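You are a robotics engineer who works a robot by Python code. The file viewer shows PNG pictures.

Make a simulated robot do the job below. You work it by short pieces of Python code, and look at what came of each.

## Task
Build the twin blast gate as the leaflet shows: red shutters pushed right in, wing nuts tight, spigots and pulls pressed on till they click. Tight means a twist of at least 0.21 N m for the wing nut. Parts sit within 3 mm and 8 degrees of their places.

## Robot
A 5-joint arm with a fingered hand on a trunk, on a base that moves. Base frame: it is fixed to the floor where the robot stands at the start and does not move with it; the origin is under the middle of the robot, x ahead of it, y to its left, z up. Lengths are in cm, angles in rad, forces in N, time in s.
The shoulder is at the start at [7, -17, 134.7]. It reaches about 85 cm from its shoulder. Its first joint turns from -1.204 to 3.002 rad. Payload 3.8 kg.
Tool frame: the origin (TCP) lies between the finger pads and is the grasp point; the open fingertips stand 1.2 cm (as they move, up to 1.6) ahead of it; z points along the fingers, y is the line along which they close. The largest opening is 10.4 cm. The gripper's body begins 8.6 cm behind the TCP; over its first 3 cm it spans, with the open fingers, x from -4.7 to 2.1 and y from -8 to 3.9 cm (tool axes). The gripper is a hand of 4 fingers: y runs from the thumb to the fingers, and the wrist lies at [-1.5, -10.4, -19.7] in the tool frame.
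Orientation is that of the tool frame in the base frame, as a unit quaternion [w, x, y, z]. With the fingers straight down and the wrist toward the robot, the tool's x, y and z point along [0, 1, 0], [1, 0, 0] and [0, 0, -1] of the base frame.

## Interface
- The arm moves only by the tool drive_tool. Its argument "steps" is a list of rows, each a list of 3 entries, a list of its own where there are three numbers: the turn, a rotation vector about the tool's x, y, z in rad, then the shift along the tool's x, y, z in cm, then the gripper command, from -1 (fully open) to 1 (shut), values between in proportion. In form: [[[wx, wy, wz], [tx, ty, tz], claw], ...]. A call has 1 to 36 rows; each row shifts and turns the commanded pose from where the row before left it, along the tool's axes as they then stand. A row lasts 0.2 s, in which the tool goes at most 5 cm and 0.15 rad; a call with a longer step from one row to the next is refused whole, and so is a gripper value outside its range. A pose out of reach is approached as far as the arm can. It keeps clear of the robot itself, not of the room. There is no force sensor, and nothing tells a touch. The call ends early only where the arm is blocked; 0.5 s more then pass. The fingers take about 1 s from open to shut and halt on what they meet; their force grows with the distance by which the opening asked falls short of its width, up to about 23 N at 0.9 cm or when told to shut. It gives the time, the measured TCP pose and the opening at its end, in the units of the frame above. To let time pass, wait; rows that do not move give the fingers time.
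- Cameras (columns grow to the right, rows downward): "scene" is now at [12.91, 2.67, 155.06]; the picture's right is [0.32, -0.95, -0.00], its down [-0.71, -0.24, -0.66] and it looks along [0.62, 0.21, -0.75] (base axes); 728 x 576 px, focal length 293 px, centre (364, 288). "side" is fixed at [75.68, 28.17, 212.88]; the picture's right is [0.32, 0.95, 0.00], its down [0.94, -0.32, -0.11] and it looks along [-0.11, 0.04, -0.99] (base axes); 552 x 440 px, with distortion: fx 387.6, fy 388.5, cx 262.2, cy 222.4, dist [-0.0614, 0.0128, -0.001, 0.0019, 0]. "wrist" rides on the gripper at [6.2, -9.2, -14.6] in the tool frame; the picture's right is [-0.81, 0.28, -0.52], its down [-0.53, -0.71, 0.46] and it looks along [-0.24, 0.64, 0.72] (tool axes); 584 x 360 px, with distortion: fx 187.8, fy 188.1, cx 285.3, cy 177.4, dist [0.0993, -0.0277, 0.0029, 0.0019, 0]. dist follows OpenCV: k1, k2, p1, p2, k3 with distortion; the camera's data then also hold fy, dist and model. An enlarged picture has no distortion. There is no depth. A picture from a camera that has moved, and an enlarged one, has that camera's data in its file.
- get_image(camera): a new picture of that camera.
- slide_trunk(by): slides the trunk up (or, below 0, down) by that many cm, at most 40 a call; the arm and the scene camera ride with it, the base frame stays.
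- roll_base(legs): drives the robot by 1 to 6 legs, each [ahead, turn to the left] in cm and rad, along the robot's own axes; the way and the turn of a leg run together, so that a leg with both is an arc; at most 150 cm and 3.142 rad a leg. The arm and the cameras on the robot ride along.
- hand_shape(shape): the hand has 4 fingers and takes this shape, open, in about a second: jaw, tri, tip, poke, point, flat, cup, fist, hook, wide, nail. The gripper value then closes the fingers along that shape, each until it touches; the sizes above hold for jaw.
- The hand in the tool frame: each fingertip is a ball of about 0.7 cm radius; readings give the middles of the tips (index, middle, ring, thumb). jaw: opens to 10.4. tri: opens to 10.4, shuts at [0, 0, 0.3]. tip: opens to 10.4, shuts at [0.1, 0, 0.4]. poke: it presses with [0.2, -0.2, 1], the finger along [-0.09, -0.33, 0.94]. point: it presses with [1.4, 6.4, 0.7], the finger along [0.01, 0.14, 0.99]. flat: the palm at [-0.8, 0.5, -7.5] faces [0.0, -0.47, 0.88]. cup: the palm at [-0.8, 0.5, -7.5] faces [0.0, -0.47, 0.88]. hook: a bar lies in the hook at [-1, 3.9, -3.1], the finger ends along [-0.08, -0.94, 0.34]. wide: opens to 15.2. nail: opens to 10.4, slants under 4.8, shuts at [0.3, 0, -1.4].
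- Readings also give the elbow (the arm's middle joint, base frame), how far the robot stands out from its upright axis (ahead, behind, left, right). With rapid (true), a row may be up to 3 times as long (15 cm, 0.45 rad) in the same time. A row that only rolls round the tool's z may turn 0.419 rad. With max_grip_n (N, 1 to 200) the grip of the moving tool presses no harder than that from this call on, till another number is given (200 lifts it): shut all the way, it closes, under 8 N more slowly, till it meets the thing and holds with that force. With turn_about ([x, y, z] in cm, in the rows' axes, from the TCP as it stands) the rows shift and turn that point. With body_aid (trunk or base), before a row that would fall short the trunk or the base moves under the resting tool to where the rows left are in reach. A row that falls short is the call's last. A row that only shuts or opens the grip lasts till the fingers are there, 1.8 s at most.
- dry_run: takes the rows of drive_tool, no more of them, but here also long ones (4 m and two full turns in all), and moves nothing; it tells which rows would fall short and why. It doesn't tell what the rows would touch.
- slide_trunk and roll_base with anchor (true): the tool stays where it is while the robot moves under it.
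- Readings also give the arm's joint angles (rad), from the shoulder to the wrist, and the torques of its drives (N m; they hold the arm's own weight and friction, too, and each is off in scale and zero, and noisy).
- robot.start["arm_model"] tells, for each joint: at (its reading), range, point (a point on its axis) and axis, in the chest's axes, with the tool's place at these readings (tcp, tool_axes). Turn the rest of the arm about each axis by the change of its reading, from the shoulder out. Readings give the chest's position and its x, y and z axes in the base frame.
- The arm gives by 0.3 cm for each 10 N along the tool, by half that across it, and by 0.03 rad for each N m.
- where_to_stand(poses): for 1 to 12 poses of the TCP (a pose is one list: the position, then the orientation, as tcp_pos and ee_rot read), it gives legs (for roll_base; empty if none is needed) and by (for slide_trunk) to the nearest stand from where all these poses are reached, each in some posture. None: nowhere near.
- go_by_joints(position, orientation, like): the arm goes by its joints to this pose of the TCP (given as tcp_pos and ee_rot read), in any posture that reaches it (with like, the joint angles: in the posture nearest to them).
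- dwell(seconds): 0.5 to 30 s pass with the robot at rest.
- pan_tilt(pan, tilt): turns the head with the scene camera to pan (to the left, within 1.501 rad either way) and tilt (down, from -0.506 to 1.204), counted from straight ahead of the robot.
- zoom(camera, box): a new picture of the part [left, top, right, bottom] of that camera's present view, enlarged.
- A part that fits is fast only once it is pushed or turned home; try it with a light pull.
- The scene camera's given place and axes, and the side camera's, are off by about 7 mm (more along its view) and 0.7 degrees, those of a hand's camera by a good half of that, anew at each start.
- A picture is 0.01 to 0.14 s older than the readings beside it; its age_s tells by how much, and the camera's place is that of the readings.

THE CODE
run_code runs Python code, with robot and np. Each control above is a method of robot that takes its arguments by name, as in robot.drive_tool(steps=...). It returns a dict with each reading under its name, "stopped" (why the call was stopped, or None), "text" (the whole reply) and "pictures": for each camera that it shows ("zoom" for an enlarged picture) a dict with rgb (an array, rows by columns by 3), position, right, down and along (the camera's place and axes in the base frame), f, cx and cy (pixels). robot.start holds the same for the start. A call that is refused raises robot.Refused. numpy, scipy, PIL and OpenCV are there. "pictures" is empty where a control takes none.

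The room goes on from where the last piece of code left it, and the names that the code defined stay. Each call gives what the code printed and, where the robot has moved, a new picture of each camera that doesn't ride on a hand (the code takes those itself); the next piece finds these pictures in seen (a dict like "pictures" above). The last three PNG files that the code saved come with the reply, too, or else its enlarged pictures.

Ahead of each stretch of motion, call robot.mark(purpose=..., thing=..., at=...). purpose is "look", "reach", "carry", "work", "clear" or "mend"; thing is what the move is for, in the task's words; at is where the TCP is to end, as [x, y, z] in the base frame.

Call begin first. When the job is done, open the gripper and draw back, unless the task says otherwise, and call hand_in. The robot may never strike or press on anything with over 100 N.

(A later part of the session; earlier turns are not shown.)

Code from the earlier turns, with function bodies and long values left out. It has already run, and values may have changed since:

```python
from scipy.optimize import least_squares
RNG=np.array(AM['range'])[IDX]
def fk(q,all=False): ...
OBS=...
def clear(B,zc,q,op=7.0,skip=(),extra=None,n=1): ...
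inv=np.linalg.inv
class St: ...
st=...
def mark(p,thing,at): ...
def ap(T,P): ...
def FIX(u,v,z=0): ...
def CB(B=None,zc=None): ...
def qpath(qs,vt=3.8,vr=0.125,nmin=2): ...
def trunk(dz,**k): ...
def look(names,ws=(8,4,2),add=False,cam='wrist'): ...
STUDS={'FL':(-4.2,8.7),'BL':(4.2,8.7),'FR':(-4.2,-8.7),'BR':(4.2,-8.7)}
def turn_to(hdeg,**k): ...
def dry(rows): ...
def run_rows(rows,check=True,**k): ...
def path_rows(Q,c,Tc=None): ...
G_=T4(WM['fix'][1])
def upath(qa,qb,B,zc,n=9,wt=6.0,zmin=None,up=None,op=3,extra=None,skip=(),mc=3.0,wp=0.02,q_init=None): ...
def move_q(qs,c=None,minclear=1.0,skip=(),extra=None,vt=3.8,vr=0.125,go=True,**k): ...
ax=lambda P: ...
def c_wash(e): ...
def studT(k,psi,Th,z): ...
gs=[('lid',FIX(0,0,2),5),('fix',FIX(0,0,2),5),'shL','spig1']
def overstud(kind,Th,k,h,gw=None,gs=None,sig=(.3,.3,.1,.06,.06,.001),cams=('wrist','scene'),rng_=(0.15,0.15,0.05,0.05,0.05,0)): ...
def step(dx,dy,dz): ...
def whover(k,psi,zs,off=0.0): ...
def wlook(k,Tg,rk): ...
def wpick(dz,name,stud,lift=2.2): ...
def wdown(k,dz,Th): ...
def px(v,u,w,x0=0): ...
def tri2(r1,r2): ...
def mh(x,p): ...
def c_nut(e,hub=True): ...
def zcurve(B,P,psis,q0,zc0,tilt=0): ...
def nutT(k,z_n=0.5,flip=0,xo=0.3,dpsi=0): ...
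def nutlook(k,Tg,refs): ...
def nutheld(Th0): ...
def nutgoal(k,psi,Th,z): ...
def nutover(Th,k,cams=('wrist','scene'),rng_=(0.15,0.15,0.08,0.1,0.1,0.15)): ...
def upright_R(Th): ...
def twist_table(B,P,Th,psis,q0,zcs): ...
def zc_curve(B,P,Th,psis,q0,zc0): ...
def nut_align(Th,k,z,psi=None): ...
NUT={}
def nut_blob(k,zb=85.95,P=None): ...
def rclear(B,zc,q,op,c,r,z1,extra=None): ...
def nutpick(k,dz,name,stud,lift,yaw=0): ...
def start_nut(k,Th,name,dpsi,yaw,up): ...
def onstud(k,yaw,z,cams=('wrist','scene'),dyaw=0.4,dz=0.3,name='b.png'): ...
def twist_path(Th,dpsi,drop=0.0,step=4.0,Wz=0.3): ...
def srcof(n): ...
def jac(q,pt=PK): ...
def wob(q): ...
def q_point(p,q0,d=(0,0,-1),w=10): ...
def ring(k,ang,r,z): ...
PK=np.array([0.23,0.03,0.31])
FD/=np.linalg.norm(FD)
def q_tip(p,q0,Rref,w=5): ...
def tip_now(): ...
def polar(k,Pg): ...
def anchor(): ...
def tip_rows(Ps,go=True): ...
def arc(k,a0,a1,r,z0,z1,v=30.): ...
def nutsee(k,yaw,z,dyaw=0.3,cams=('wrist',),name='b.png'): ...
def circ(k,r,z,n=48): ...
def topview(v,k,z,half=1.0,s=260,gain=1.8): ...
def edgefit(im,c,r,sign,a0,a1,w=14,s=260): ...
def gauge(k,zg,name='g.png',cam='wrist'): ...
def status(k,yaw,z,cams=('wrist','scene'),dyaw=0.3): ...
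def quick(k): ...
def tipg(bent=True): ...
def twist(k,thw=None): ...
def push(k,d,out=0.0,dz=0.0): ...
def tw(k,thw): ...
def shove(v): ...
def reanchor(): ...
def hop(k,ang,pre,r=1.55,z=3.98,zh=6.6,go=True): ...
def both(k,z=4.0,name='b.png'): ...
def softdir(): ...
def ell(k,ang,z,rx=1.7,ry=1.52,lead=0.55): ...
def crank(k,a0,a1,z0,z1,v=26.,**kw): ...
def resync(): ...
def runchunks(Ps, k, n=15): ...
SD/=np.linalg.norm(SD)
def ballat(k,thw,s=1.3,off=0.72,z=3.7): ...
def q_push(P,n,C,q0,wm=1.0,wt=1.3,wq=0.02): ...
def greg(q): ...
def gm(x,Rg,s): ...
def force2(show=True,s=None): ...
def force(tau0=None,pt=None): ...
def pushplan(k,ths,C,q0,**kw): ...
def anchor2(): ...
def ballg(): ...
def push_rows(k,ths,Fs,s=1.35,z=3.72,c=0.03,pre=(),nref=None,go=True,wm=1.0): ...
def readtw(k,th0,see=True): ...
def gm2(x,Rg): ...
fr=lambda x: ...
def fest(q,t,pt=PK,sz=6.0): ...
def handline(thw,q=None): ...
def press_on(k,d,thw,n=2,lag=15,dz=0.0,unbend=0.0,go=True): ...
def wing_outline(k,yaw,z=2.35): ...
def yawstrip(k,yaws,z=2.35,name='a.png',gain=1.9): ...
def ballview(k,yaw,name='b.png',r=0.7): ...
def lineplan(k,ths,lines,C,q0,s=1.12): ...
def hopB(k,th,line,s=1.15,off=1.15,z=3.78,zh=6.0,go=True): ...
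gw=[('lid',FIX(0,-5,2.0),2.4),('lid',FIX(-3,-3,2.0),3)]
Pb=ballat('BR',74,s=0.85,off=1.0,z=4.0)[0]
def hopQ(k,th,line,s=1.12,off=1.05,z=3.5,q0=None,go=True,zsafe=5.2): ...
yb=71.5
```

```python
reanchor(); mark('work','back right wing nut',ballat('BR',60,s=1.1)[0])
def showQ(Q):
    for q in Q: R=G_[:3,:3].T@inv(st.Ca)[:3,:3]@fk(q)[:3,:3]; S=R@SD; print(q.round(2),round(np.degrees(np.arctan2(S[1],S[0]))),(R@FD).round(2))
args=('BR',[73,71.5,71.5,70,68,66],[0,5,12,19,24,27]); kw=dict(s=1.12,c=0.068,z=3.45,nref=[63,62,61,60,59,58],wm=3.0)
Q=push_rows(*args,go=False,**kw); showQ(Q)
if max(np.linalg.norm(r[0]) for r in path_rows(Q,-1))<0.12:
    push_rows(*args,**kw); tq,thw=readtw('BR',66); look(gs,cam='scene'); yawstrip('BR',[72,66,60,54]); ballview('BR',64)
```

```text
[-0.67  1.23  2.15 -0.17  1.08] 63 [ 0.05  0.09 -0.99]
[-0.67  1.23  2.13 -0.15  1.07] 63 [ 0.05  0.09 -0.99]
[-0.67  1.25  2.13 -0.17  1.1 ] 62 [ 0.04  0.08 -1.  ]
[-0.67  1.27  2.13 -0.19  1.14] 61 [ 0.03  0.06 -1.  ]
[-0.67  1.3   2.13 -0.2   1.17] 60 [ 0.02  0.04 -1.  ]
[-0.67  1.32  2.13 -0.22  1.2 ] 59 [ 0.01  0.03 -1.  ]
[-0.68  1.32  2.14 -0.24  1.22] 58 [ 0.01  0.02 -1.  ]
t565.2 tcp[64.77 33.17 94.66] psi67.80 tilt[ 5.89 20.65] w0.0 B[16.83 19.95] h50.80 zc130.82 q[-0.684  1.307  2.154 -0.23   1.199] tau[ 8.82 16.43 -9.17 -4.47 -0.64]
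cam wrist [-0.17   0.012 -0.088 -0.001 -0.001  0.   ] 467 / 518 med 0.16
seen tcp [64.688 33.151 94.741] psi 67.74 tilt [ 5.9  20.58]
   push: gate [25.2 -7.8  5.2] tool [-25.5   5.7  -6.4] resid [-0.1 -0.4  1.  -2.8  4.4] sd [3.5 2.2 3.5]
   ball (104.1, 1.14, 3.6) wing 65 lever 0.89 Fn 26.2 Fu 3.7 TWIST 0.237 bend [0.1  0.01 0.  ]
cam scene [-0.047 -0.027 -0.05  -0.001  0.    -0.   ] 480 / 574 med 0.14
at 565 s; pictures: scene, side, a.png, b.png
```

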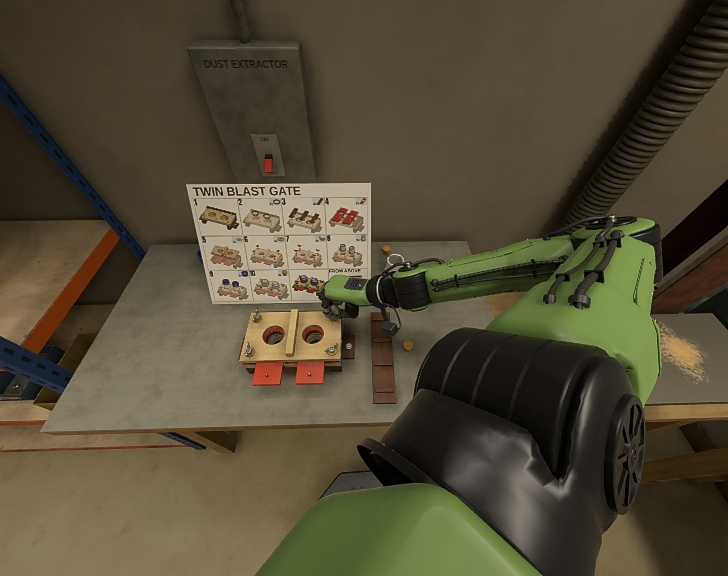

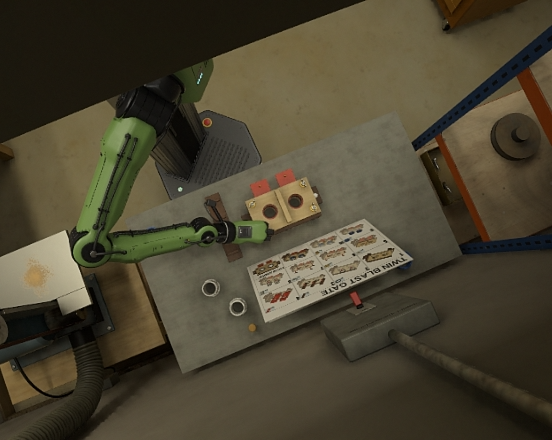

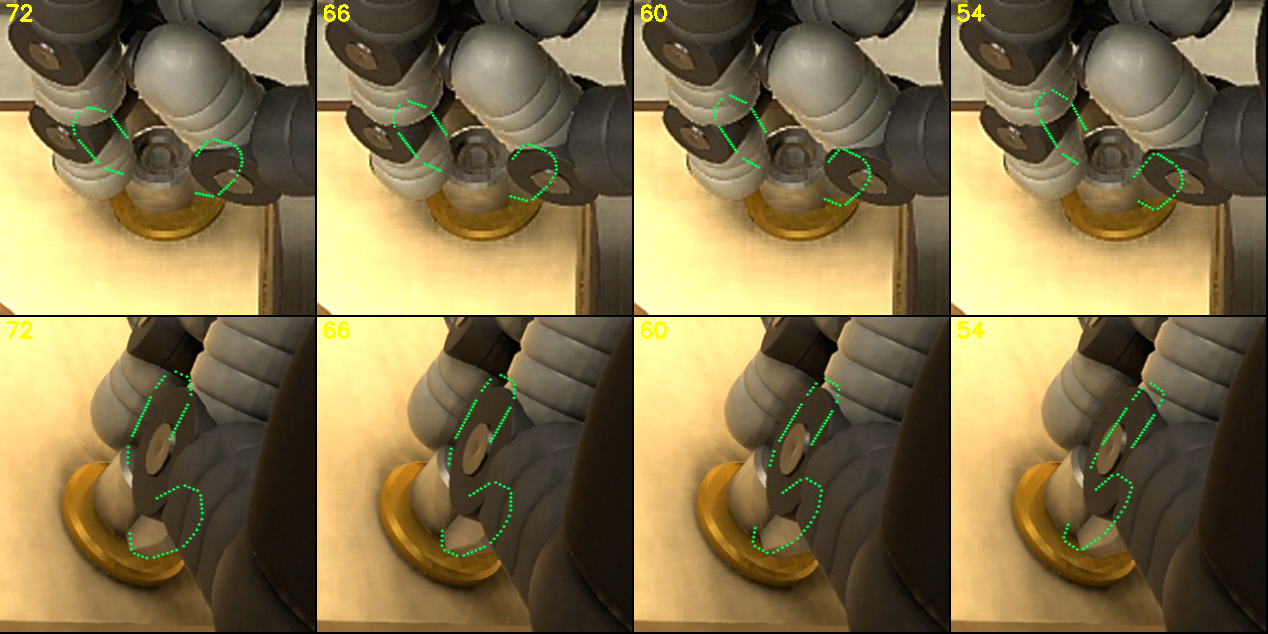

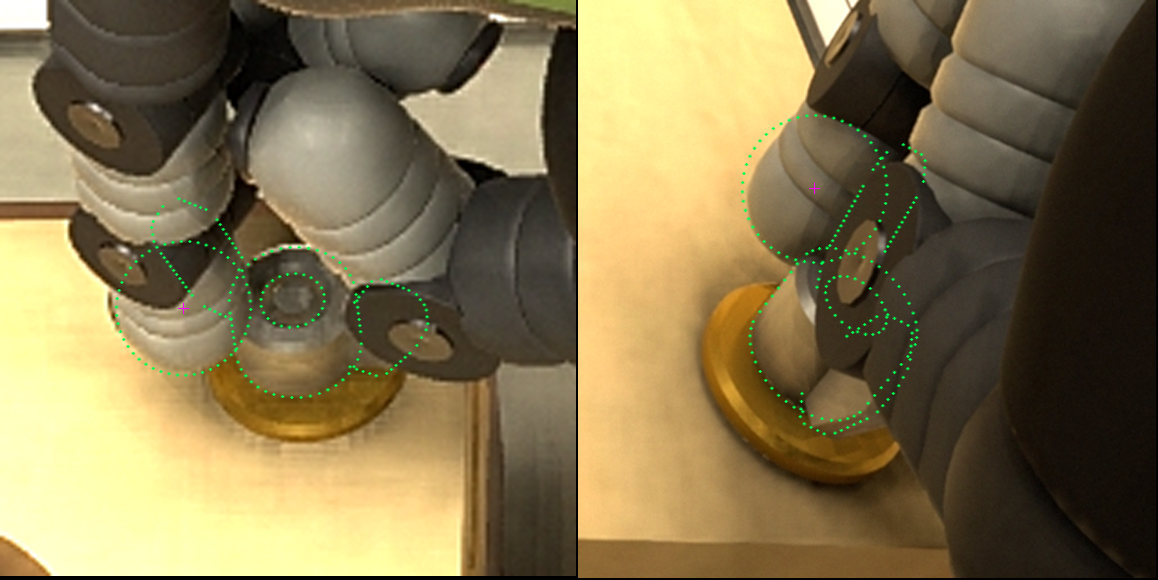

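```python
press_on('BR',0.5,66,n=2,lag=6,dz=-0.1); tq,thw=readtw('BR',62); look(gs,cam='scene'); yawstrip('BR',[70,65,60,55]); ballview('BR',62)
```

```text
hand line 58 -> 58
t565.8 tcp[64.87 33.2  94.74] psi68.01 tilt[ 5.85 19.98] w0.0 B[16.78 20.05] h50.79 zc130.85 q[-0.688  1.326  2.152 -0.23   1.215] tau[  8.6   17.6  -13.53  -5.72  -0.81]
cam wrist [-0.084 -0.066  0.044 -0.002 -0.     0.002] 463 / 523 med 0.19
seen tcp [64.774 33.158 94.781] psi 67.81 tilt [ 5.75 20.04]
   push: gate [30.5 -8.   1.3] tool [-30.8   6.3  -2.7] resid [-0.8  1.  -0.9 -2.1  6.6] sd [3.5 2.2 3.5]
   ball (94.1, 1.05, 3.63) wing 51 lever 0.77 Fn 28.7 Fu 13.1 TWIST 0.240 bend [-0.03  0.01 -0.01]
cam scene [-0.049 -0.047 -0.021 -0.001  0.001  0.   ] 482 / 572 med 0.15
at 566 s; pictures: scene, side, a.png, b.png
```

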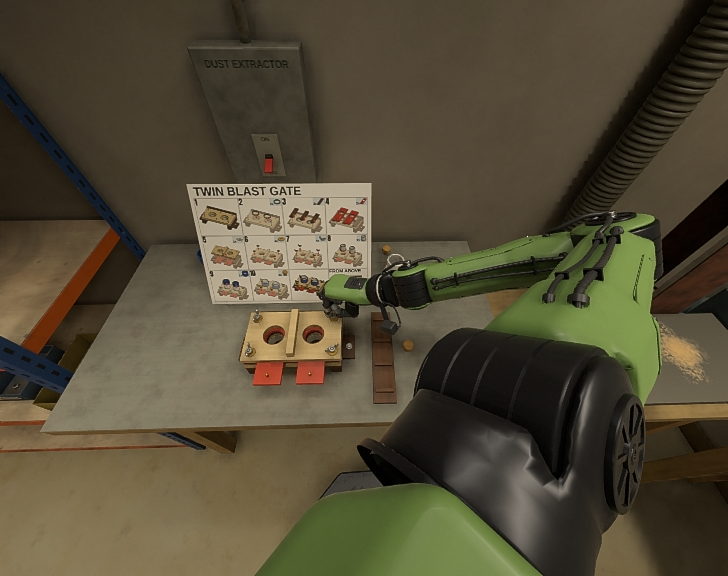

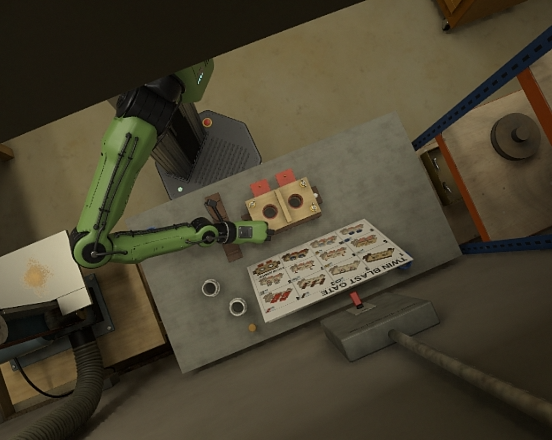

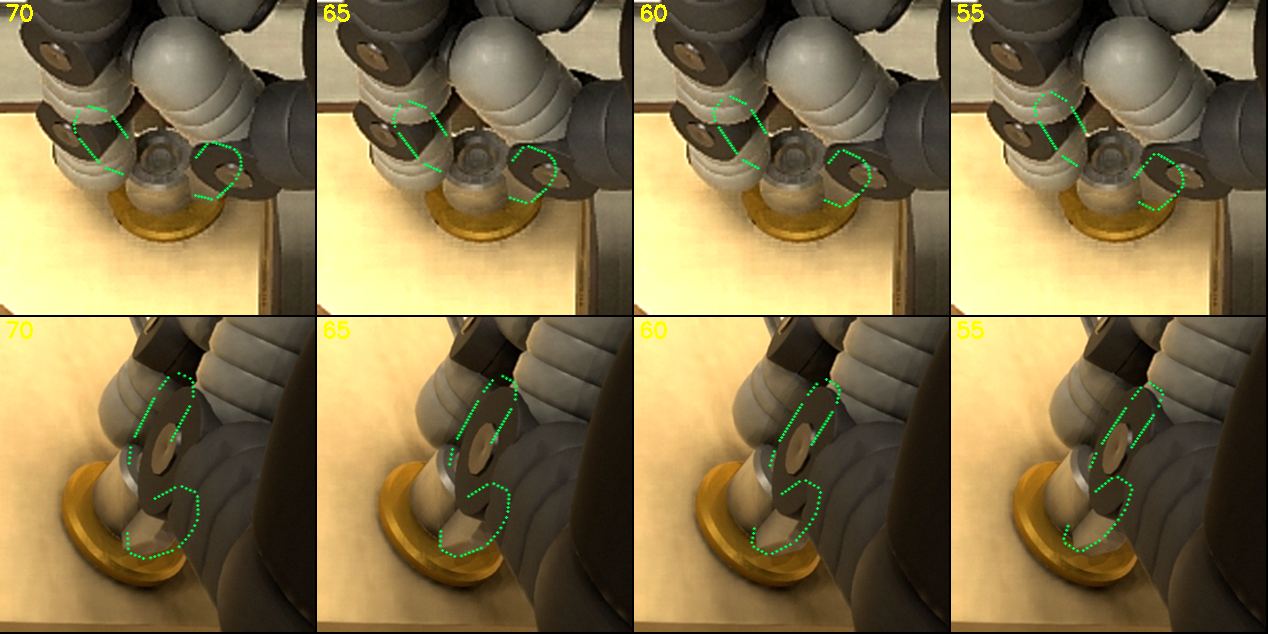

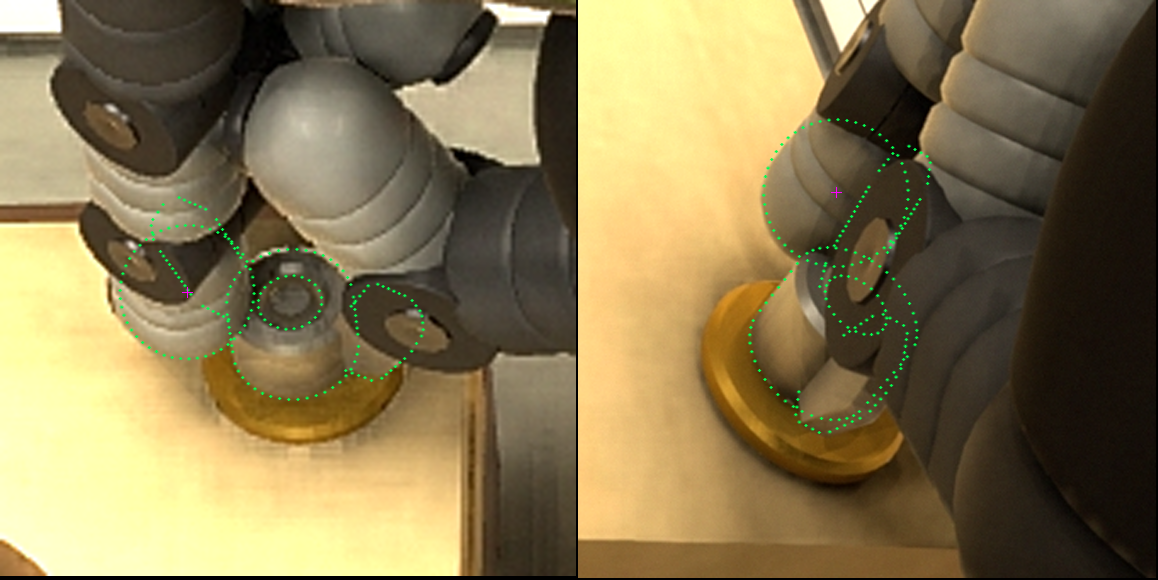

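```python
NUT['BR']=(2.33,63.0)
def lp(k,ths,lines,C,q0,s=1.12):
    q=np.array(q0,float); o=[]; Q=[]
    for th,ln in zip(ths,lines):
        q,ep,m,tl=q_push(ballat(k,th,s=s,z=3.55)[0],ballat(k,ln)[1],C,q,wm=3.0,wq=0.1); T=C@fk(q); d=T[:3,:3]@FD; n=ballat(k,th)[1]; u=np.cross([0,0,1],n); Q.append(q)
        o.append(f'm{np.degrees(np.arcsin(n@T[:3,:3]@SD)):.0f} fwd{-np.degrees(np.arcsin(d@n)):.0f} out{np.degrees(np.arcsin(d@u)):.0f}')
    cl=min(clear(np.r_[C[:2,3],np.arctan2(C[1,0],C[0,0])],C[2,3],q,0,('legR','legL','fix','stud0','stud1','stud2','stud3','nut'+k)) for q in Q)
    return ' | '.join(o)+f' j2 {Q[0][1]:.1f}..{Q[-1][1]:.1f} {cl[0]:.1f}{cl[1]}',Q
for h in (70,73,76,79):
    for zc in (127,129,131,133):
        C2=CB(np.r_[17.38,19.62,np.radians(h)],zc); print(h,zc,'BL',lp('BL',[174,140,105,73],[146,122,94,66],C2,[-0.9,2.0,1.7,0.6,0.8])[0])
for h in (73,76,79):
    for zc in (125,127,129,131):
        C2=CB(np.r_[17.38,19.62,np.radians(h)],zc); print(h,zc,'FL',lp('FL',[184,155,125,95],[156,137,113,88],C2,[-0.9,2.1,1.8,0.6,0.8])[0])
```

```text
70 127 BL m26 fwd-2 out-26 | m20 fwd-12 out-17 | m12 fwd-3 out1 | m2 fwd15 out-9 j2 2.3..1.7 2.2nutFL
70 129 BL m24 fwd1 out-31 | m17 fwd-5 out-30 | m11 fwd-5 out-26 | m7 fwd-2 out-20 j2 2.4..2.1 1.9nutFL
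70 131 BL m22 fwd4 out-35 | m15 fwd-2 out-37 | m11 fwd-6 out-32 | m8 fwd-6 out-24 j2 2.5..2.3 1.6nutFL
70 133 BL m22 fwd-0 out-41 | m18 fwd-9 out-42 | m10 fwd-8 out-37 | m8 fwd-10 out-27 j2 2.5..2.4 1.3nutFL
73 127 BL m28 fwd-3 out-18 | m19 fwd-6 out-6 | m8 fwd12 out2 | m-3 fwd36 out-12 j2 2.1..1.6 2.6rail
73 129 BL m27 fwd-2 out-22 | m20 fwd-10 out-11 | m10 fwd5 out0 | m-0 fwd26 out-12 j2 2.2..1.6 2.4nutFL
73 131 BL m25 fwd-0 out-28 | m18 fwd-8 out-25 | m12 fwd-4 out-22 | m7 fwd1 out-19 j2 2.2..2.0 2.1nutFL
73 133 BL m23 fwd3 out-33 | m15 fwd-3 out-35 | m11 fwd-5 out-32 | m7 fwd-5 out-25 j2 2.3..2.2 1.8nutFL
76 127 BL m28 fwd-2 out-11 | m18 fwd0 out0 | m6 fwd20 out5 | m-6 fwd48 out-12 j2 2.0..1.4 1.6leaf
76 129 BL m28 fwd-3 out-15 | m19 fwd-3 out-3 | m8 fwd15 out3 | m-3 fwd40 out-15 j2 2.0..1.5 2.4rail
76 131 BL m27 fwd-3 out-20 | m19 fwd-8 out-8 | m9 fwd9 out1 | m-1 fwd30 out-15 j2 2.1..1.6 2.5rail
76 133 BL m26 fwd-1 out-26 | m21 fwd-16 out-13 | m11 fwd1 out-0 | m2 fwd14 out-15 j2 2.1..1.6 2.2nutFL
79 127 BL m28 fwd-1 out-5 | m17 fwd5 out5 | m5 fwd27 out8 | m-1 fwd58 out23 j2 1.9..0.8 -5.5table
79 129 BL m28 fwd-2 out-9 | m18 fwd2 out2 | m6 fwd23 out6 | m-6 fwd50 out-19 j2 1.9..1.5 1.5leaf
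79 131 BL m28 fwd-2 out-13 | m18 fwd-2 out-2 | m7 fwd18 out4 | m-4 fwd42 out-19 j2 1.9..1.5 2.2rail
79 133 BL m28 fwd-3 out-18 | m19 fwd-6 out-6 | m8 fwd12 out1 | m-2 fwd33 out-19 j2 2.0..1.5 2.5rail
73 125 FL m28 fwd-4 out-15 | m19 fwd-5 out-6 | m10 fwd7 out3 | m0 fwd29 out2 j2 2.2..1.5 0.7nutBL
73 127 FL m28 fwd-4 out-20 | m20 fwd-9 out-11 | m12 fwd1 out0 | m2 fwd21 out-3 j2 2.2..1.6 1.9shL
73 129 FL m26 fwd-4 out-26 | m21 fwd-19 out-15 | m14 fwd-10 out1 | m7 fwd-0 out-2 j2 2.3..1.5 1.9shL
73 131 FL m23 fwd3 out-34 | m15 fwd-9 out-39 | m14 fwd1 out-37 | m7 fwd-4 out-32 j2 2.5..2.4 1.7shL
76 125 FL m28 fwd-2 out-7 | m18 fwd1 out1 | m9 fwd15 out8 | m-1 fwd38 out10 j2 2.1..1.3 -1.1nutBL
76 127 FL m28 fwd-2 out-11 | m18 fwd-2 out-3 | m10 fwd11 out5 | m-0 fwd33 out6 j2 2.1..1.4 -0.1nutBL
76 129 FL m28 fwd-3 out-15 | m19 fwd-6 out-7 | m11 fwd5 out2 | m1 fwd26 out-0 j2 2.1..1.5 1.1nutBL
76 131 FL m27 fwd-3 out-22 | m20 fwd-12 out-14 | m13 fwd-3 out-1 | m3 fwd13 out-9 j2 2.2..1.6 1.9shL
79 125 FL m28 fwd-0 out-0 | m17 fwd5 out7 | m8 fwd21 out12 | m-1 fwd44 out16 j2 2.0..1.1 -2.2handle
79 127 FL m28 fwd-1 out-4 | m17 fwd3 out3 | m8 fwd17 out10 | m-1 fwd40 out12 j2 2.0..1.2 -1.5nutBL
79 129 FL m28 fwd-2 out-8 | m18 fwd-0 out-0 | m9 fwd13 out7 | m-0 fwd35 out8 j2 2.0..1.2 -0.6nutBL
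79 131 FL m28 fwd-2 out-13 | m19 fwd-4 out-5 | m10 fwd8 out4 | m0 fwd30 out2 j2 2.0..1.3 0.6nutBL
at 566 s; pictures: none, as the robot has not moved
```

```python
mark('reach','front left wing nut',ballat('FL',184,s=1.12,off=1.1)[0])
Pb=ballat('BR',63,s=1.1,off=0.95,z=3.6)[0]; tip_rows([st.Pc+(Pb-st.Pc)*t for t in (0.35,0.75,1.0)]); force()
trunk(3.6); look(gw); look(gs,cam='scene'); NUT['BR']=onstud('BR',63,2.33,dyaw=0.15,dz=0.05,name='c.png')
turn_to(73.3,op=0)
```

```text
t567.0 tcp[64.62 33.45 94.7 ] psi66.07 tilt[ 5.38 23.45] w0.0 B[17.51 19.69] h50.67 zc130.87 q[-0.656  1.206  2.18  -0.269  1.114] tau[ 2.74 11.55  2.54  0.31  0.03]
   push: gate [ 1.6  2.  -1.8] tool [-0.8  1.6  2.6] resid [-0.2  0.6 -0.6  0.6 -0.1] sd [2.9 1.8 2.8]
t568.1 tcp[64.64 33.46 98.1 ] psi66.07 tilt[ 5.38 23.45] w0.0 B[17.55 19.64] h50.75 zc134.69 q[-0.658  1.201  2.175 -0.264  1.108] tau[ 2.48 12.03  3.57  0.31  0.1 ]
cam wrist [-0.036 -0.074 -0.048 -0.    -0.001  0.   ] 489 / 520 med 0.13
seen tcp [64.594 33.362 98.2  ] psi 66.04 tilt [ 5.44 23.32]
cam scene [-0.007 -0.033 -0.056 -0.001 -0.     0.   ] 501 / 581 med 0.15
scores [179, 179, 178, 178, 178, 178]
[ 0. -0. -0.  0.  0. -0.] wrist:97/154 med0.37 scene:109/146 med0.31
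BR nut z 2.372 gap 0.032 yaw 65.2
base clear 1.4 nutBR [17.55  19.64   1.279]
Traceback (most recent call last):
  File "code301", line 4, in <module>
    turn_to(73.3,op=0)
    ~~~~~~~^^^^^^^^^^^
  File "code42", line 4, in turn_to
    def turn_to(hdeg,**k): return roll([[0.0,wrap(np.radians(hdeg)-st.h)]],**k)
                                  ~~~~^^^^^^^^^^^^^^^^^^^^^^^^^^^^^^^^^^^^^^^^^
Exception: too close
at 568 s; pictures: scene, side, c.png
```

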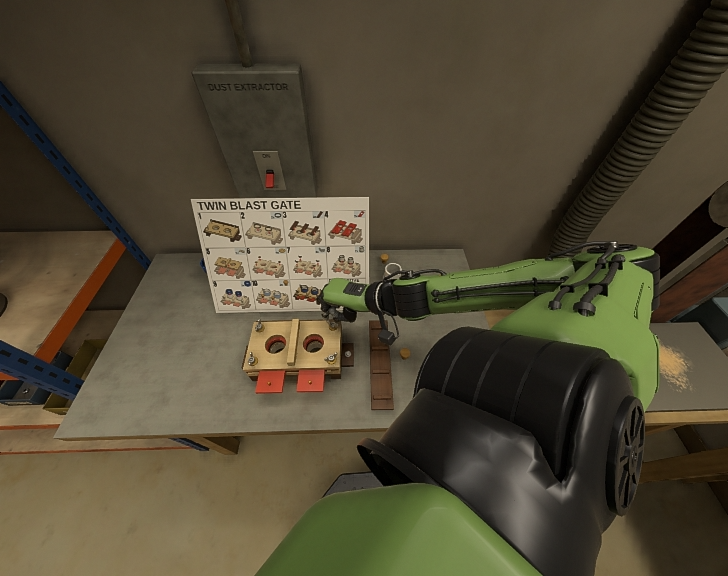

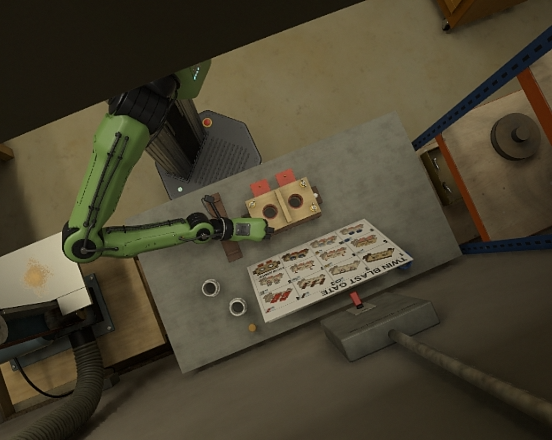

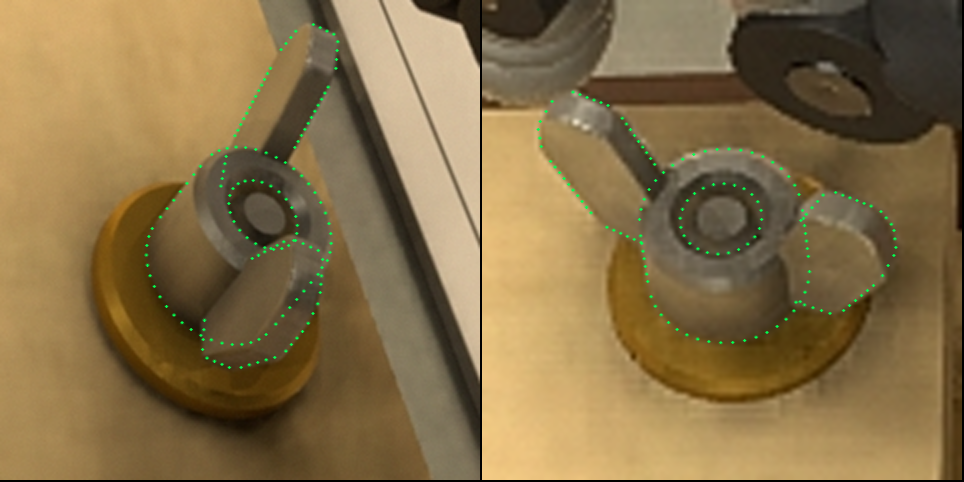

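```python
for k in STUDS: OBS['nut'+k]=(FIX(*STUDS[k],3.25),np.array([1.6,1.6,.92]),None)
turn_to(73.3,op=0)
for zc in (127,128,129,130):
    C2=CB(st.B,zc); print(zc,'FL',lp('FL',[184,155,125,95],[156,137,113,88],C2,[-0.9,2.1,1.8,0.6,0.8])[0])
for zc in (128,129,130,131,132):
    C2=CB(st.B,zc); print(zc,'BL',lp('BL',[174,140,105,73],[146,122,94,66],C2,[-0.9,2.0,1.7,0.6,0.8])[0])
look(gs,cam='scene'); print(onstud('FL',4,2.35,dyaw=0.15,dz=0.02,cams=('scene',),name='b.png'),onstud('BL',-6,2.35,dyaw=0.15,dz=0.02,cams=('scene',),name='c.png'))
```

```text
base clear 1.8 nutBR [17.55  19.64   1.279]
t569.9 tcp[55.7  50.41 98.16] psi88.72 tilt[ 5.48 23.28] w0.0 B[17.52 19.65] h73.32 zc134.69 q[-0.658  1.203  2.176 -0.265  1.11 ] tau[ 2.   11.34  3.27  0.47  0.05]
127 FL m28 fwd-4 out-18 | m19 fwd-8 out-10 | m12 fwd2 out1 | m2 fwd22 out-2 j2 2.2..1.6 1.9shL
128 FL m27 fwd-4 out-21 | m20 fwd-11 out-12 | m12 fwd-2 out-0 | m3 fwd16 out-6 j2 2.2..1.6 1.9shL
129 FL m27 fwd-4 out-25 | m20 fwd-16 out-15 | m14 fwd-8 out0 | m7 fwd-1 out-4 j2 2.3..1.5 1.9shL
130 FL m25 fwd-2 out-29 | m16 fwd-4 out-33 | m11 fwd-2 out-32 | m7 fwd-1 out-28 j2 2.3..2.3 1.8shL
128 BL m28 fwd-3 out-19 | m19 fwd-7 out-7 | m9 fwd10 out1 | m-2 fwd33 out-13 j2 2.1..1.6 2.5rail
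129 BL m27 fwd-2 out-21 | m20 fwd-9 out-10 | m10 fwd6 out0 | m-1 fwd28 out-13 j2 2.1..1.6 2.5rail
130 BL m27 fwd-2 out-24 | m20 fwd-12 out-13 | m11 fwd2 out-0 | m1 fwd21 out-13 j2 2.2..1.6 2.5rail
131 BL m26 fwd-1 out-27 | m19 fwd-11 out-22 | m12 fwd-5 out-18 | m6 fwd2 out-17 j2 2.2..1.9 2.4nutFL
132 BL m25 fwd1 out-29 | m17 fwd-5 out-29 | m11 fwd-4 out-26 | m7 fwd-2 out-22 j2 2.3..2.1 2.2nutFL
cam scene [ 0.014 -0.033 -0.003 -0.     0.    -0.   ] 407 / 475 med 0.17
scores [95, 95, 95, 95, 95, 95]
[-0.  0. -0. -0. -0. -0.] scene:110/145 med0.31
FL nut z 2.379 gap 0.039 yaw 6.7
scores [4, 4, 4, 4, 4, 4]
[-0.     0.    -0.016 -0.    -0.    -0.017] scene:19/147 med0.88
BL nut z 2.084 gap -0.256 yaw 0.5
(np.float64(2.3791643047703133), np.float64(6.736318701156871)) (np.float64(2.0842551824044904), np.float64(0.5382736928321304))
at 570 s; pictures: scene, side, b.png, c.png
```

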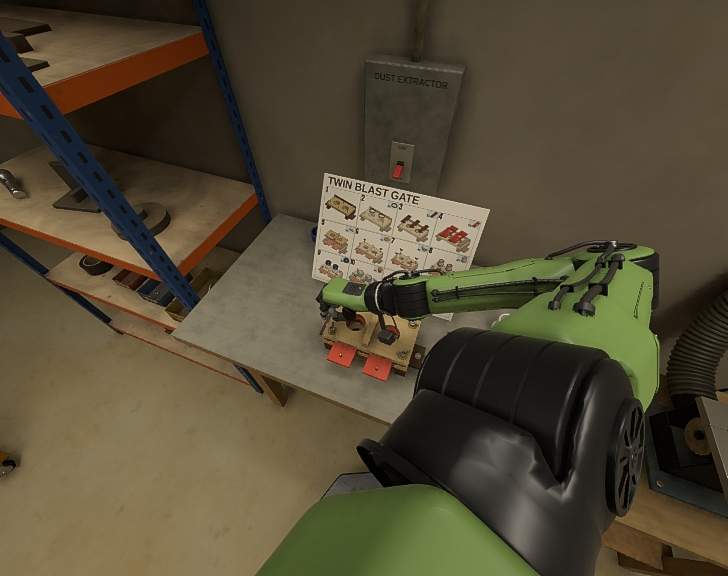

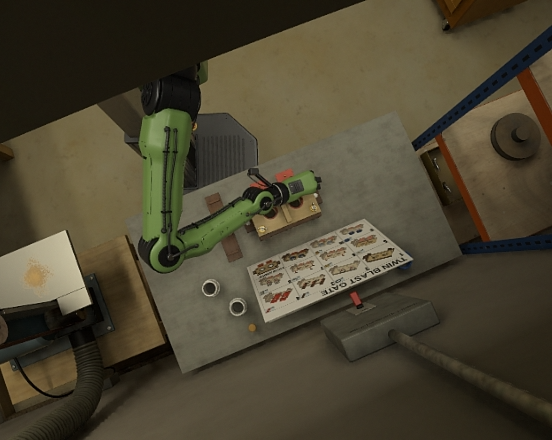

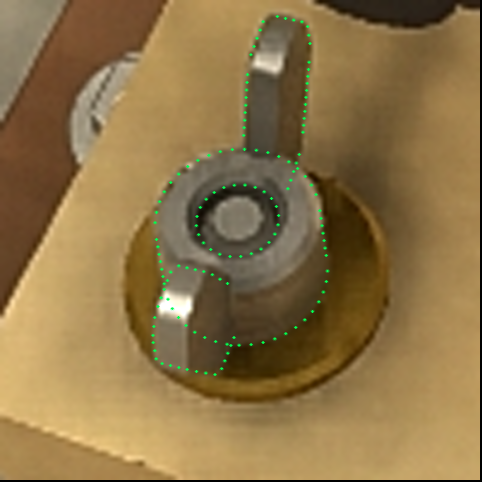

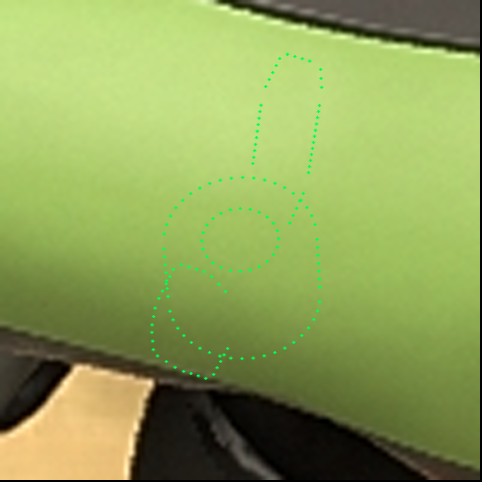

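```python
ZF=128.7; C2=CB(st.B,ZF); P0=ballat('FL',186.7,s=1.15,off=1.15,z=3.55)[0]; qg=q_push(P0,ballat('FL',158)[1],C2,np.array([-0.9,2.25,1.9,0.55,0.75]),wm=3.0,wq=0.1)[0]; print(qg)
Qu=upath(st.q,qg,st.B,st.zc,n=5,wt=1.0,op=0,mc=2.0)
move_q(Qu,-1,op=0,vt=2.5)
trunk(ZF+2.0-st.zc)
gw=[('lid',FIX(-3,6,2.0),2.4),('lid',FIX(-1,3,2.0),3),('shL',FIX(-8,4.45,0.8),3)]
look(gw); print(polar('FL',tip_now()),'goal',polar('FL',ap(inv(G_),P0)),st.tips[0]-PK); force()
```

```text
[-0.915  2.241  1.945  0.51   0.744]
[55. 49. 98.] psi 101 tilt 21 (1.8, 'nutFL') | [55. 48. 98.] psi 114 tilt 17 (2.0, 'nutFL') | [55. 48. 99.] psi 127 tilt 13 (2.4, 'nutFL') | [54. 47. 99.] psi 141 tilt 9 (3.0, 'nutFL') | [ 54.  47. 100.] psi 155 tilt 6 (3.7, 'nutFL') | [ 54.  48. 101.] psi 170 tilt 5 (4.4, 'nutFL') | 
rows 14 off 0.05 share 0.4 clear 1.8 nutFL
t573.0 tcp[ 54.57  47.91 100.75] psi170.43 tilt[-5.74  0.24] w0.0 B[17.53 19.64] h73.30 zc134.69 q[-0.913  2.239  1.939  0.52   0.74 ] tau[ 9.3   7.85 -1.02  0.41  0.1 ]
t574.1 tcp[54.31 47.98 96.85] psi170.43 tilt[-5.74  0.24] w0.0 B[17.25 19.58] h73.30 zc130.65 q[-0.913  2.239  1.939  0.522  0.744] tau[ 7.73  7.16 -0.47  0.26  0.  ]
cam wrist [-0.102 -0.079  0.114  0.001  0.     0.001] 402 / 410 med 0.13
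seen tcp [54.378 47.956 96.906] psi 170.38 tilt [-5.66  0.4 ]
(-127.8, 1.66, 5.67) goal (-128.3, 1.63, 3.55) [ 0.11  0.04 -0.01]
   push: gate [-1.   0.7 -2.8] tool [-0.2  1.1  2.8] resid [-0.3 -0.5 -0.4  0.6 -1. ] sd [0.9 1.5 1.2]
at 574 s; pictures: scene, side, 2921_zoom.png, 2922_zoom.png, 2923_zoom.png
```

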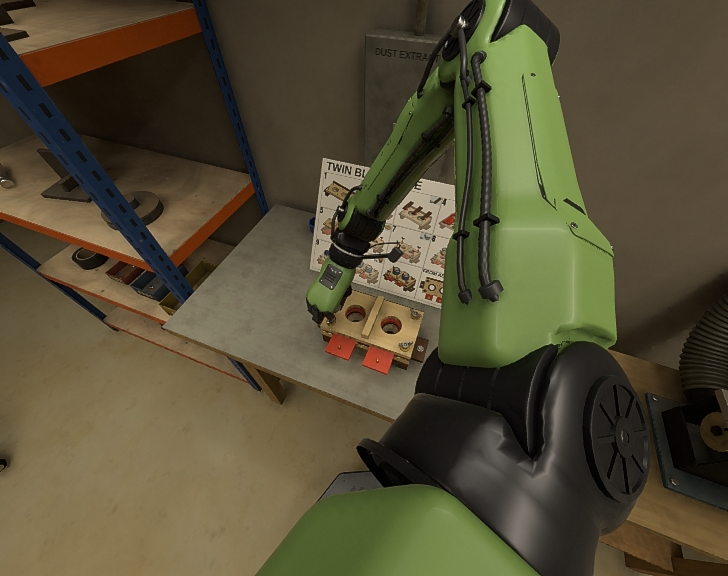

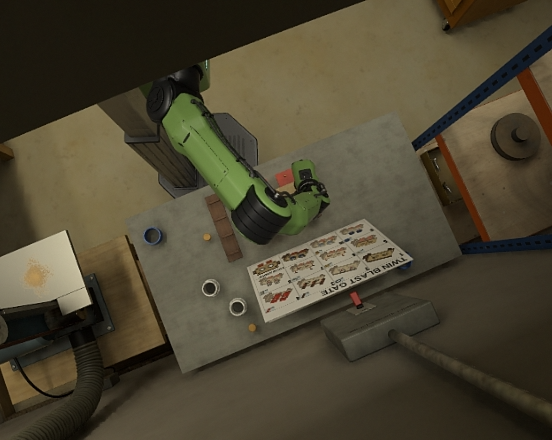

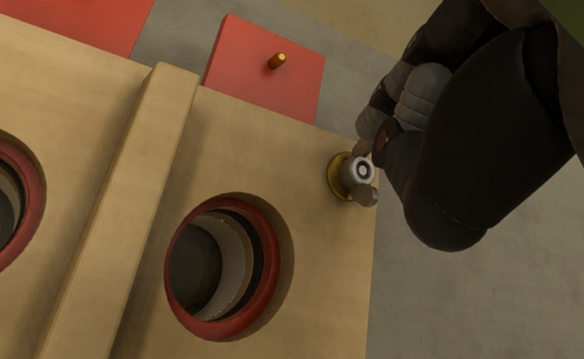

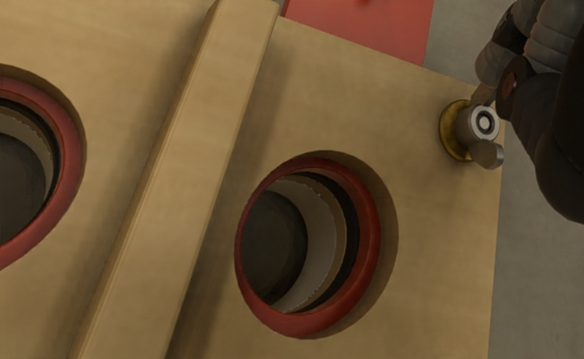

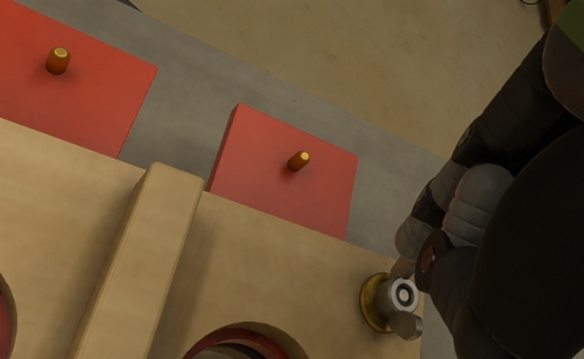

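```python
trunk(-2.15); look(gw); anchor2(); print(polar('FL',tip_now()))
ths=np.array([192,186.7,178,169,160,151,142,133,125,118]); Fs=np.r_[0,0.165*(220-ths[1:])]; lines=np.interp(ths,[95,125,155,192],[87,112,138,158])
kw=dict(s=1.13,c=0.062,nref=lines,z=3.47,wm=3.0); Q=push_rows('FL',ths,Fs,go=False,**kw); showQ(Q); mx=max(np.linalg.norm(r[0]) for r in path_rows(Q,-1)); print(mx)
if mx<0.145:
    mark('work','front left wing nut',ballat('FL',98,s=1.1)[0]); push_rows('FL',ths,Fs,**kw)
    tq,thw=readtw('FL',118); look(gs,cam='scene'); yawstrip('FL',[round(thw+d) for d in (16,8,0,-8)]); ballview('FL',thw)
```

```text
t575.1 tcp[54.28 48.06 94.61] psi170.43 tilt[-5.74  0.24] w0.0 B[17.32 19.58] h73.30 zc128.35 q[-0.911  2.241  1.939  0.524  0.745] tau[ 8.27  7.34 -0.65  0.23  0.05]
cam wrist [-0.018 -0.03   0.032  0.002  0.002  0.001] 358 / 370 med 0.14
seen tcp [54.371 47.982 94.731] psi 170.36 tilt [-5.67  0.38]
chain vs commanded [-0.257  1.042 -0.241  0.794 -0.362] off manifold 0.032
(-128.5, 1.65, 3.5)
[-0.91  2.24  1.94  0.52  0.75] 157 [ 0.36  0.1  -0.93]
[-0.91  2.26  1.95  0.49  0.75] 157 [ 0.39  0.1  -0.92]
[-0.9   2.25  1.98  0.42  0.77] 154 [ 0.41  0.1  -0.91]
[-0.88  2.2   2.01  0.35  0.8 ] 149 [ 0.42  0.09 -0.9 ]
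[-0.86  2.14  2.05  0.28  0.81] 144 [ 0.42  0.1  -0.9 ]
[-0.83  2.04  2.08  0.21  0.8 ] 139 [ 0.42  0.12 -0.9 ]
[-0.79  1.84  2.09  0.19  0.75] 131 [ 0.36  0.18 -0.92]
[-0.75  1.7   2.08  0.19  0.81] 124 [ 0.28  0.17 -0.95]
[-0.73  1.63  2.07  0.18  0.93] 116 [ 0.19  0.12 -0.97]
[-0.72  1.6   2.06  0.16  1.05] 110 [ 0.11  0.07 -0.99]
[-0.72  1.6   2.06  0.14  1.16] 106 [ 0.04  0.03 -1.  ]
0.18849007806619475
at 575 s; pictures: scene, side, 2927_zoom.png, 2928_zoom.png, 2929_zoom.png
```

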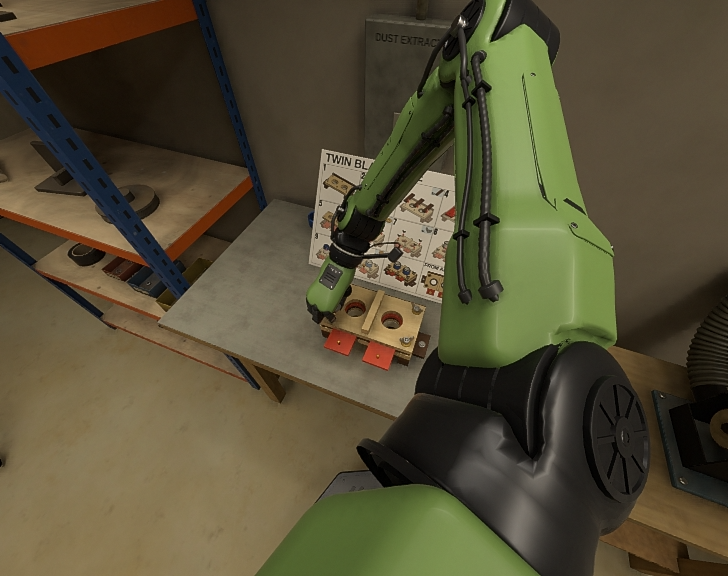

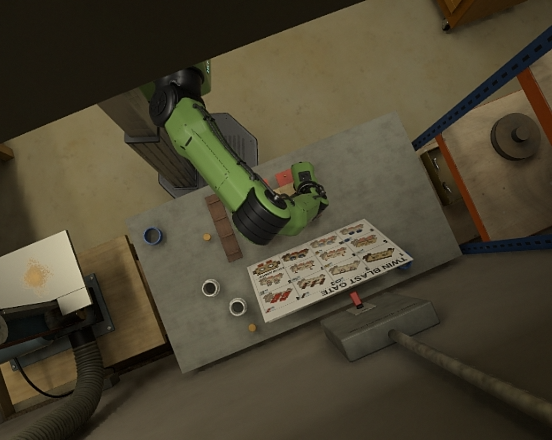

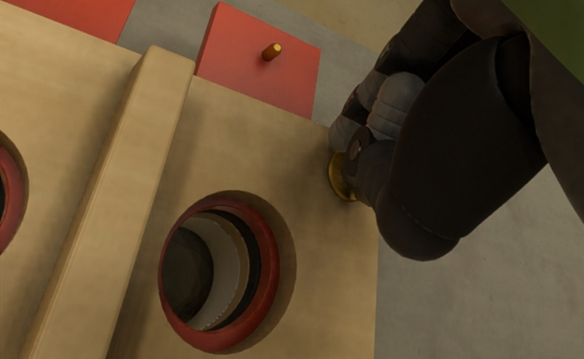

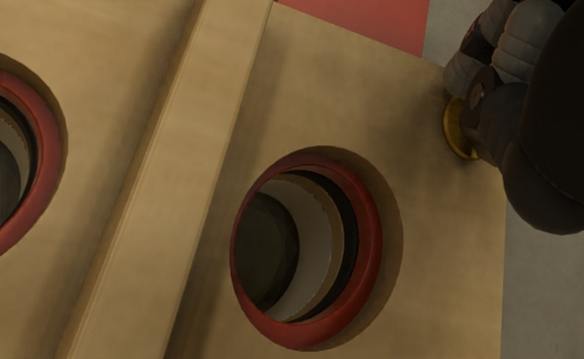

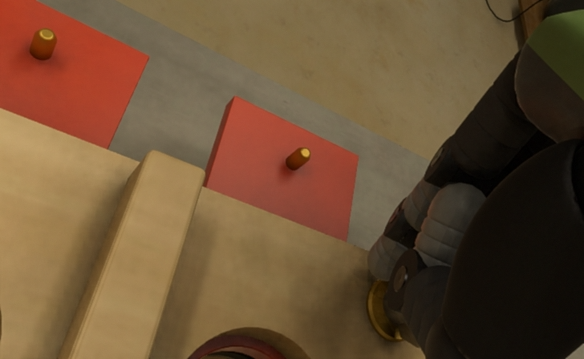

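```python
ths=np.array([192,186.7,179,171,164,158,153,149,145,141,136,130,124,118]); Fs=np.r_[0,0.165*(220-ths[1:])]; lines=np.interp(ths,[95,125,155,192],[87,112,138,158])
kw=dict(s=1.13,c=0.062,nref=lines,z=3.47,wm=3.0); Q=push_rows('FL',ths,Fs,go=False,**kw); mx=max(np.linalg.norm(r[0]) for r in path_rows(Q,-1)); print(mx)
if mx<0.145:
    mark('work','front left wing nut',ballat('FL',98,s=1.1)[0]); push_rows('FL',ths,Fs,**kw)
    tq,thw=readtw('FL',118); look(gs,cam='scene'); yawstrip('FL',[round(thw+d) for d in (16,8,0,-8)]); ballview('FL',thw)
```

```text
0.1068265113692315
t578.4 tcp[54.09 49.46 94.63] psi116.03 tilt[ 2.73 19.87] w0.0 B[16.91 19.13] h73.32 zc128.54 q[-0.733  1.585  2.07   0.147  1.147] tau[11.25 14.27 -7.68 -2.98 -0.51]
cam wrist [-0.065 -0.14  -0.064  0.001 -0.001  0.003] 291 / 312 med 0.13
seen tcp [54.117 49.41  94.705] psi 115.8 tilt [ 2.97 19.94]
   push: gate [18.2  7.1  6.8] tool [-19.1   2.   -7.6] resid [ 0.4 -1.  -0.7 -1.1  3.5] sd [2.4 2.2 2.4]
   ball (-178.9, 1.33, 3.48) wing 148 lever 1.12 Fn 15.5 Fu -11.8 TWIST 0.156 bend [ 0.1  -0.38 -0.08]
cam scene [-0.017 -0.028  0.042  0.     0.    -0.   ] 367 / 445 med 0.15
at 578 s; pictures: scene, side, a.png, b.png
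```

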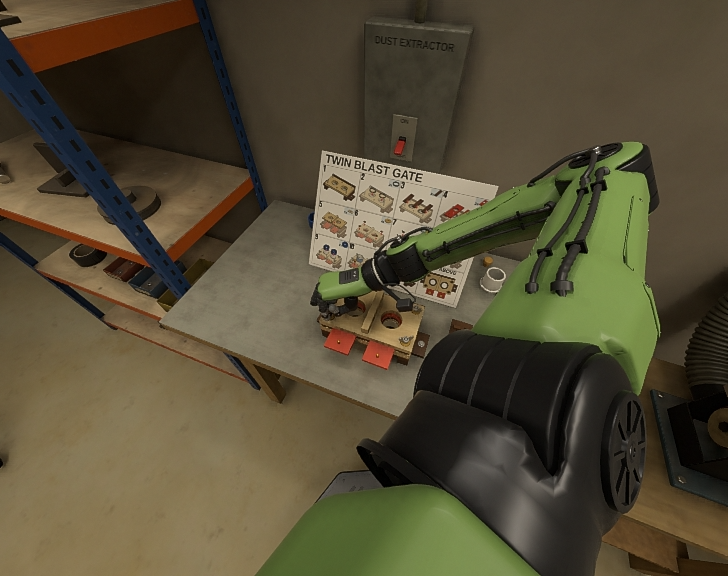

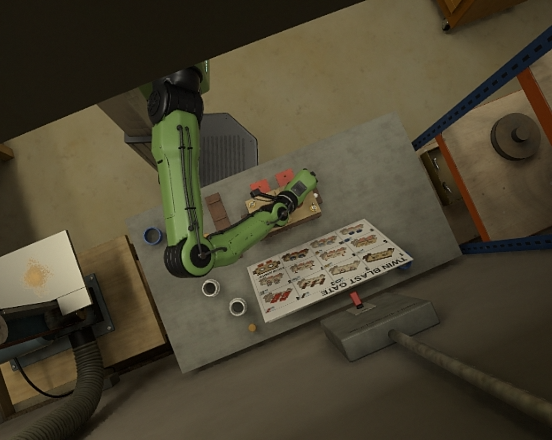

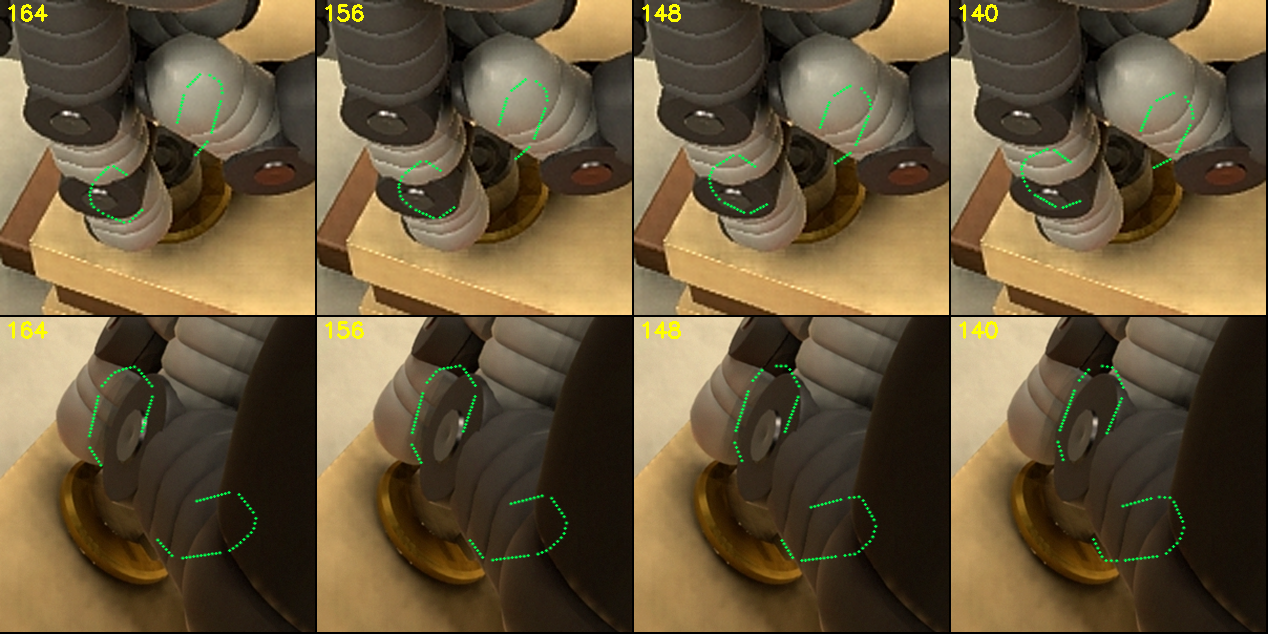

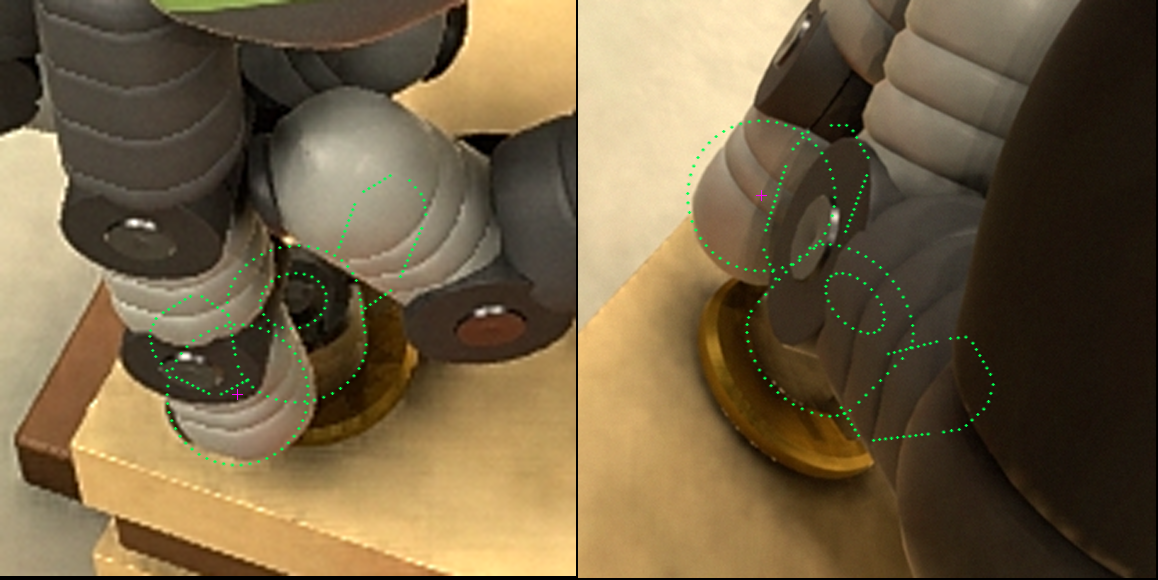

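```python
ths=np.array([146,146,146,146,146,143,139,135]); Fs=[14,9,7,7,12,16,18,19]; lines=[111,117,124,130,131,129,126,123]
kw=dict(s=1.17,c=0.08,nref=lines,z=3.47,wm=3.0); Q=push_rows('FL',ths,Fs,go=False,**kw); mx=max(np.linalg.norm(r[0]) for r in path_rows(Q,-1)); print(mx)
if mx<0.148:
    push_rows('FL',ths,Fs,**kw)
    tq,thw=readtw('FL',130); look(gs,cam='scene'); yawstrip('FL',[round(thw+d) for d in (12,6,0,-6)]); ballview('FL',thw)
```

```text
0.15279589662271642
at 578 s; pictures: none, as the robot has not moved
```

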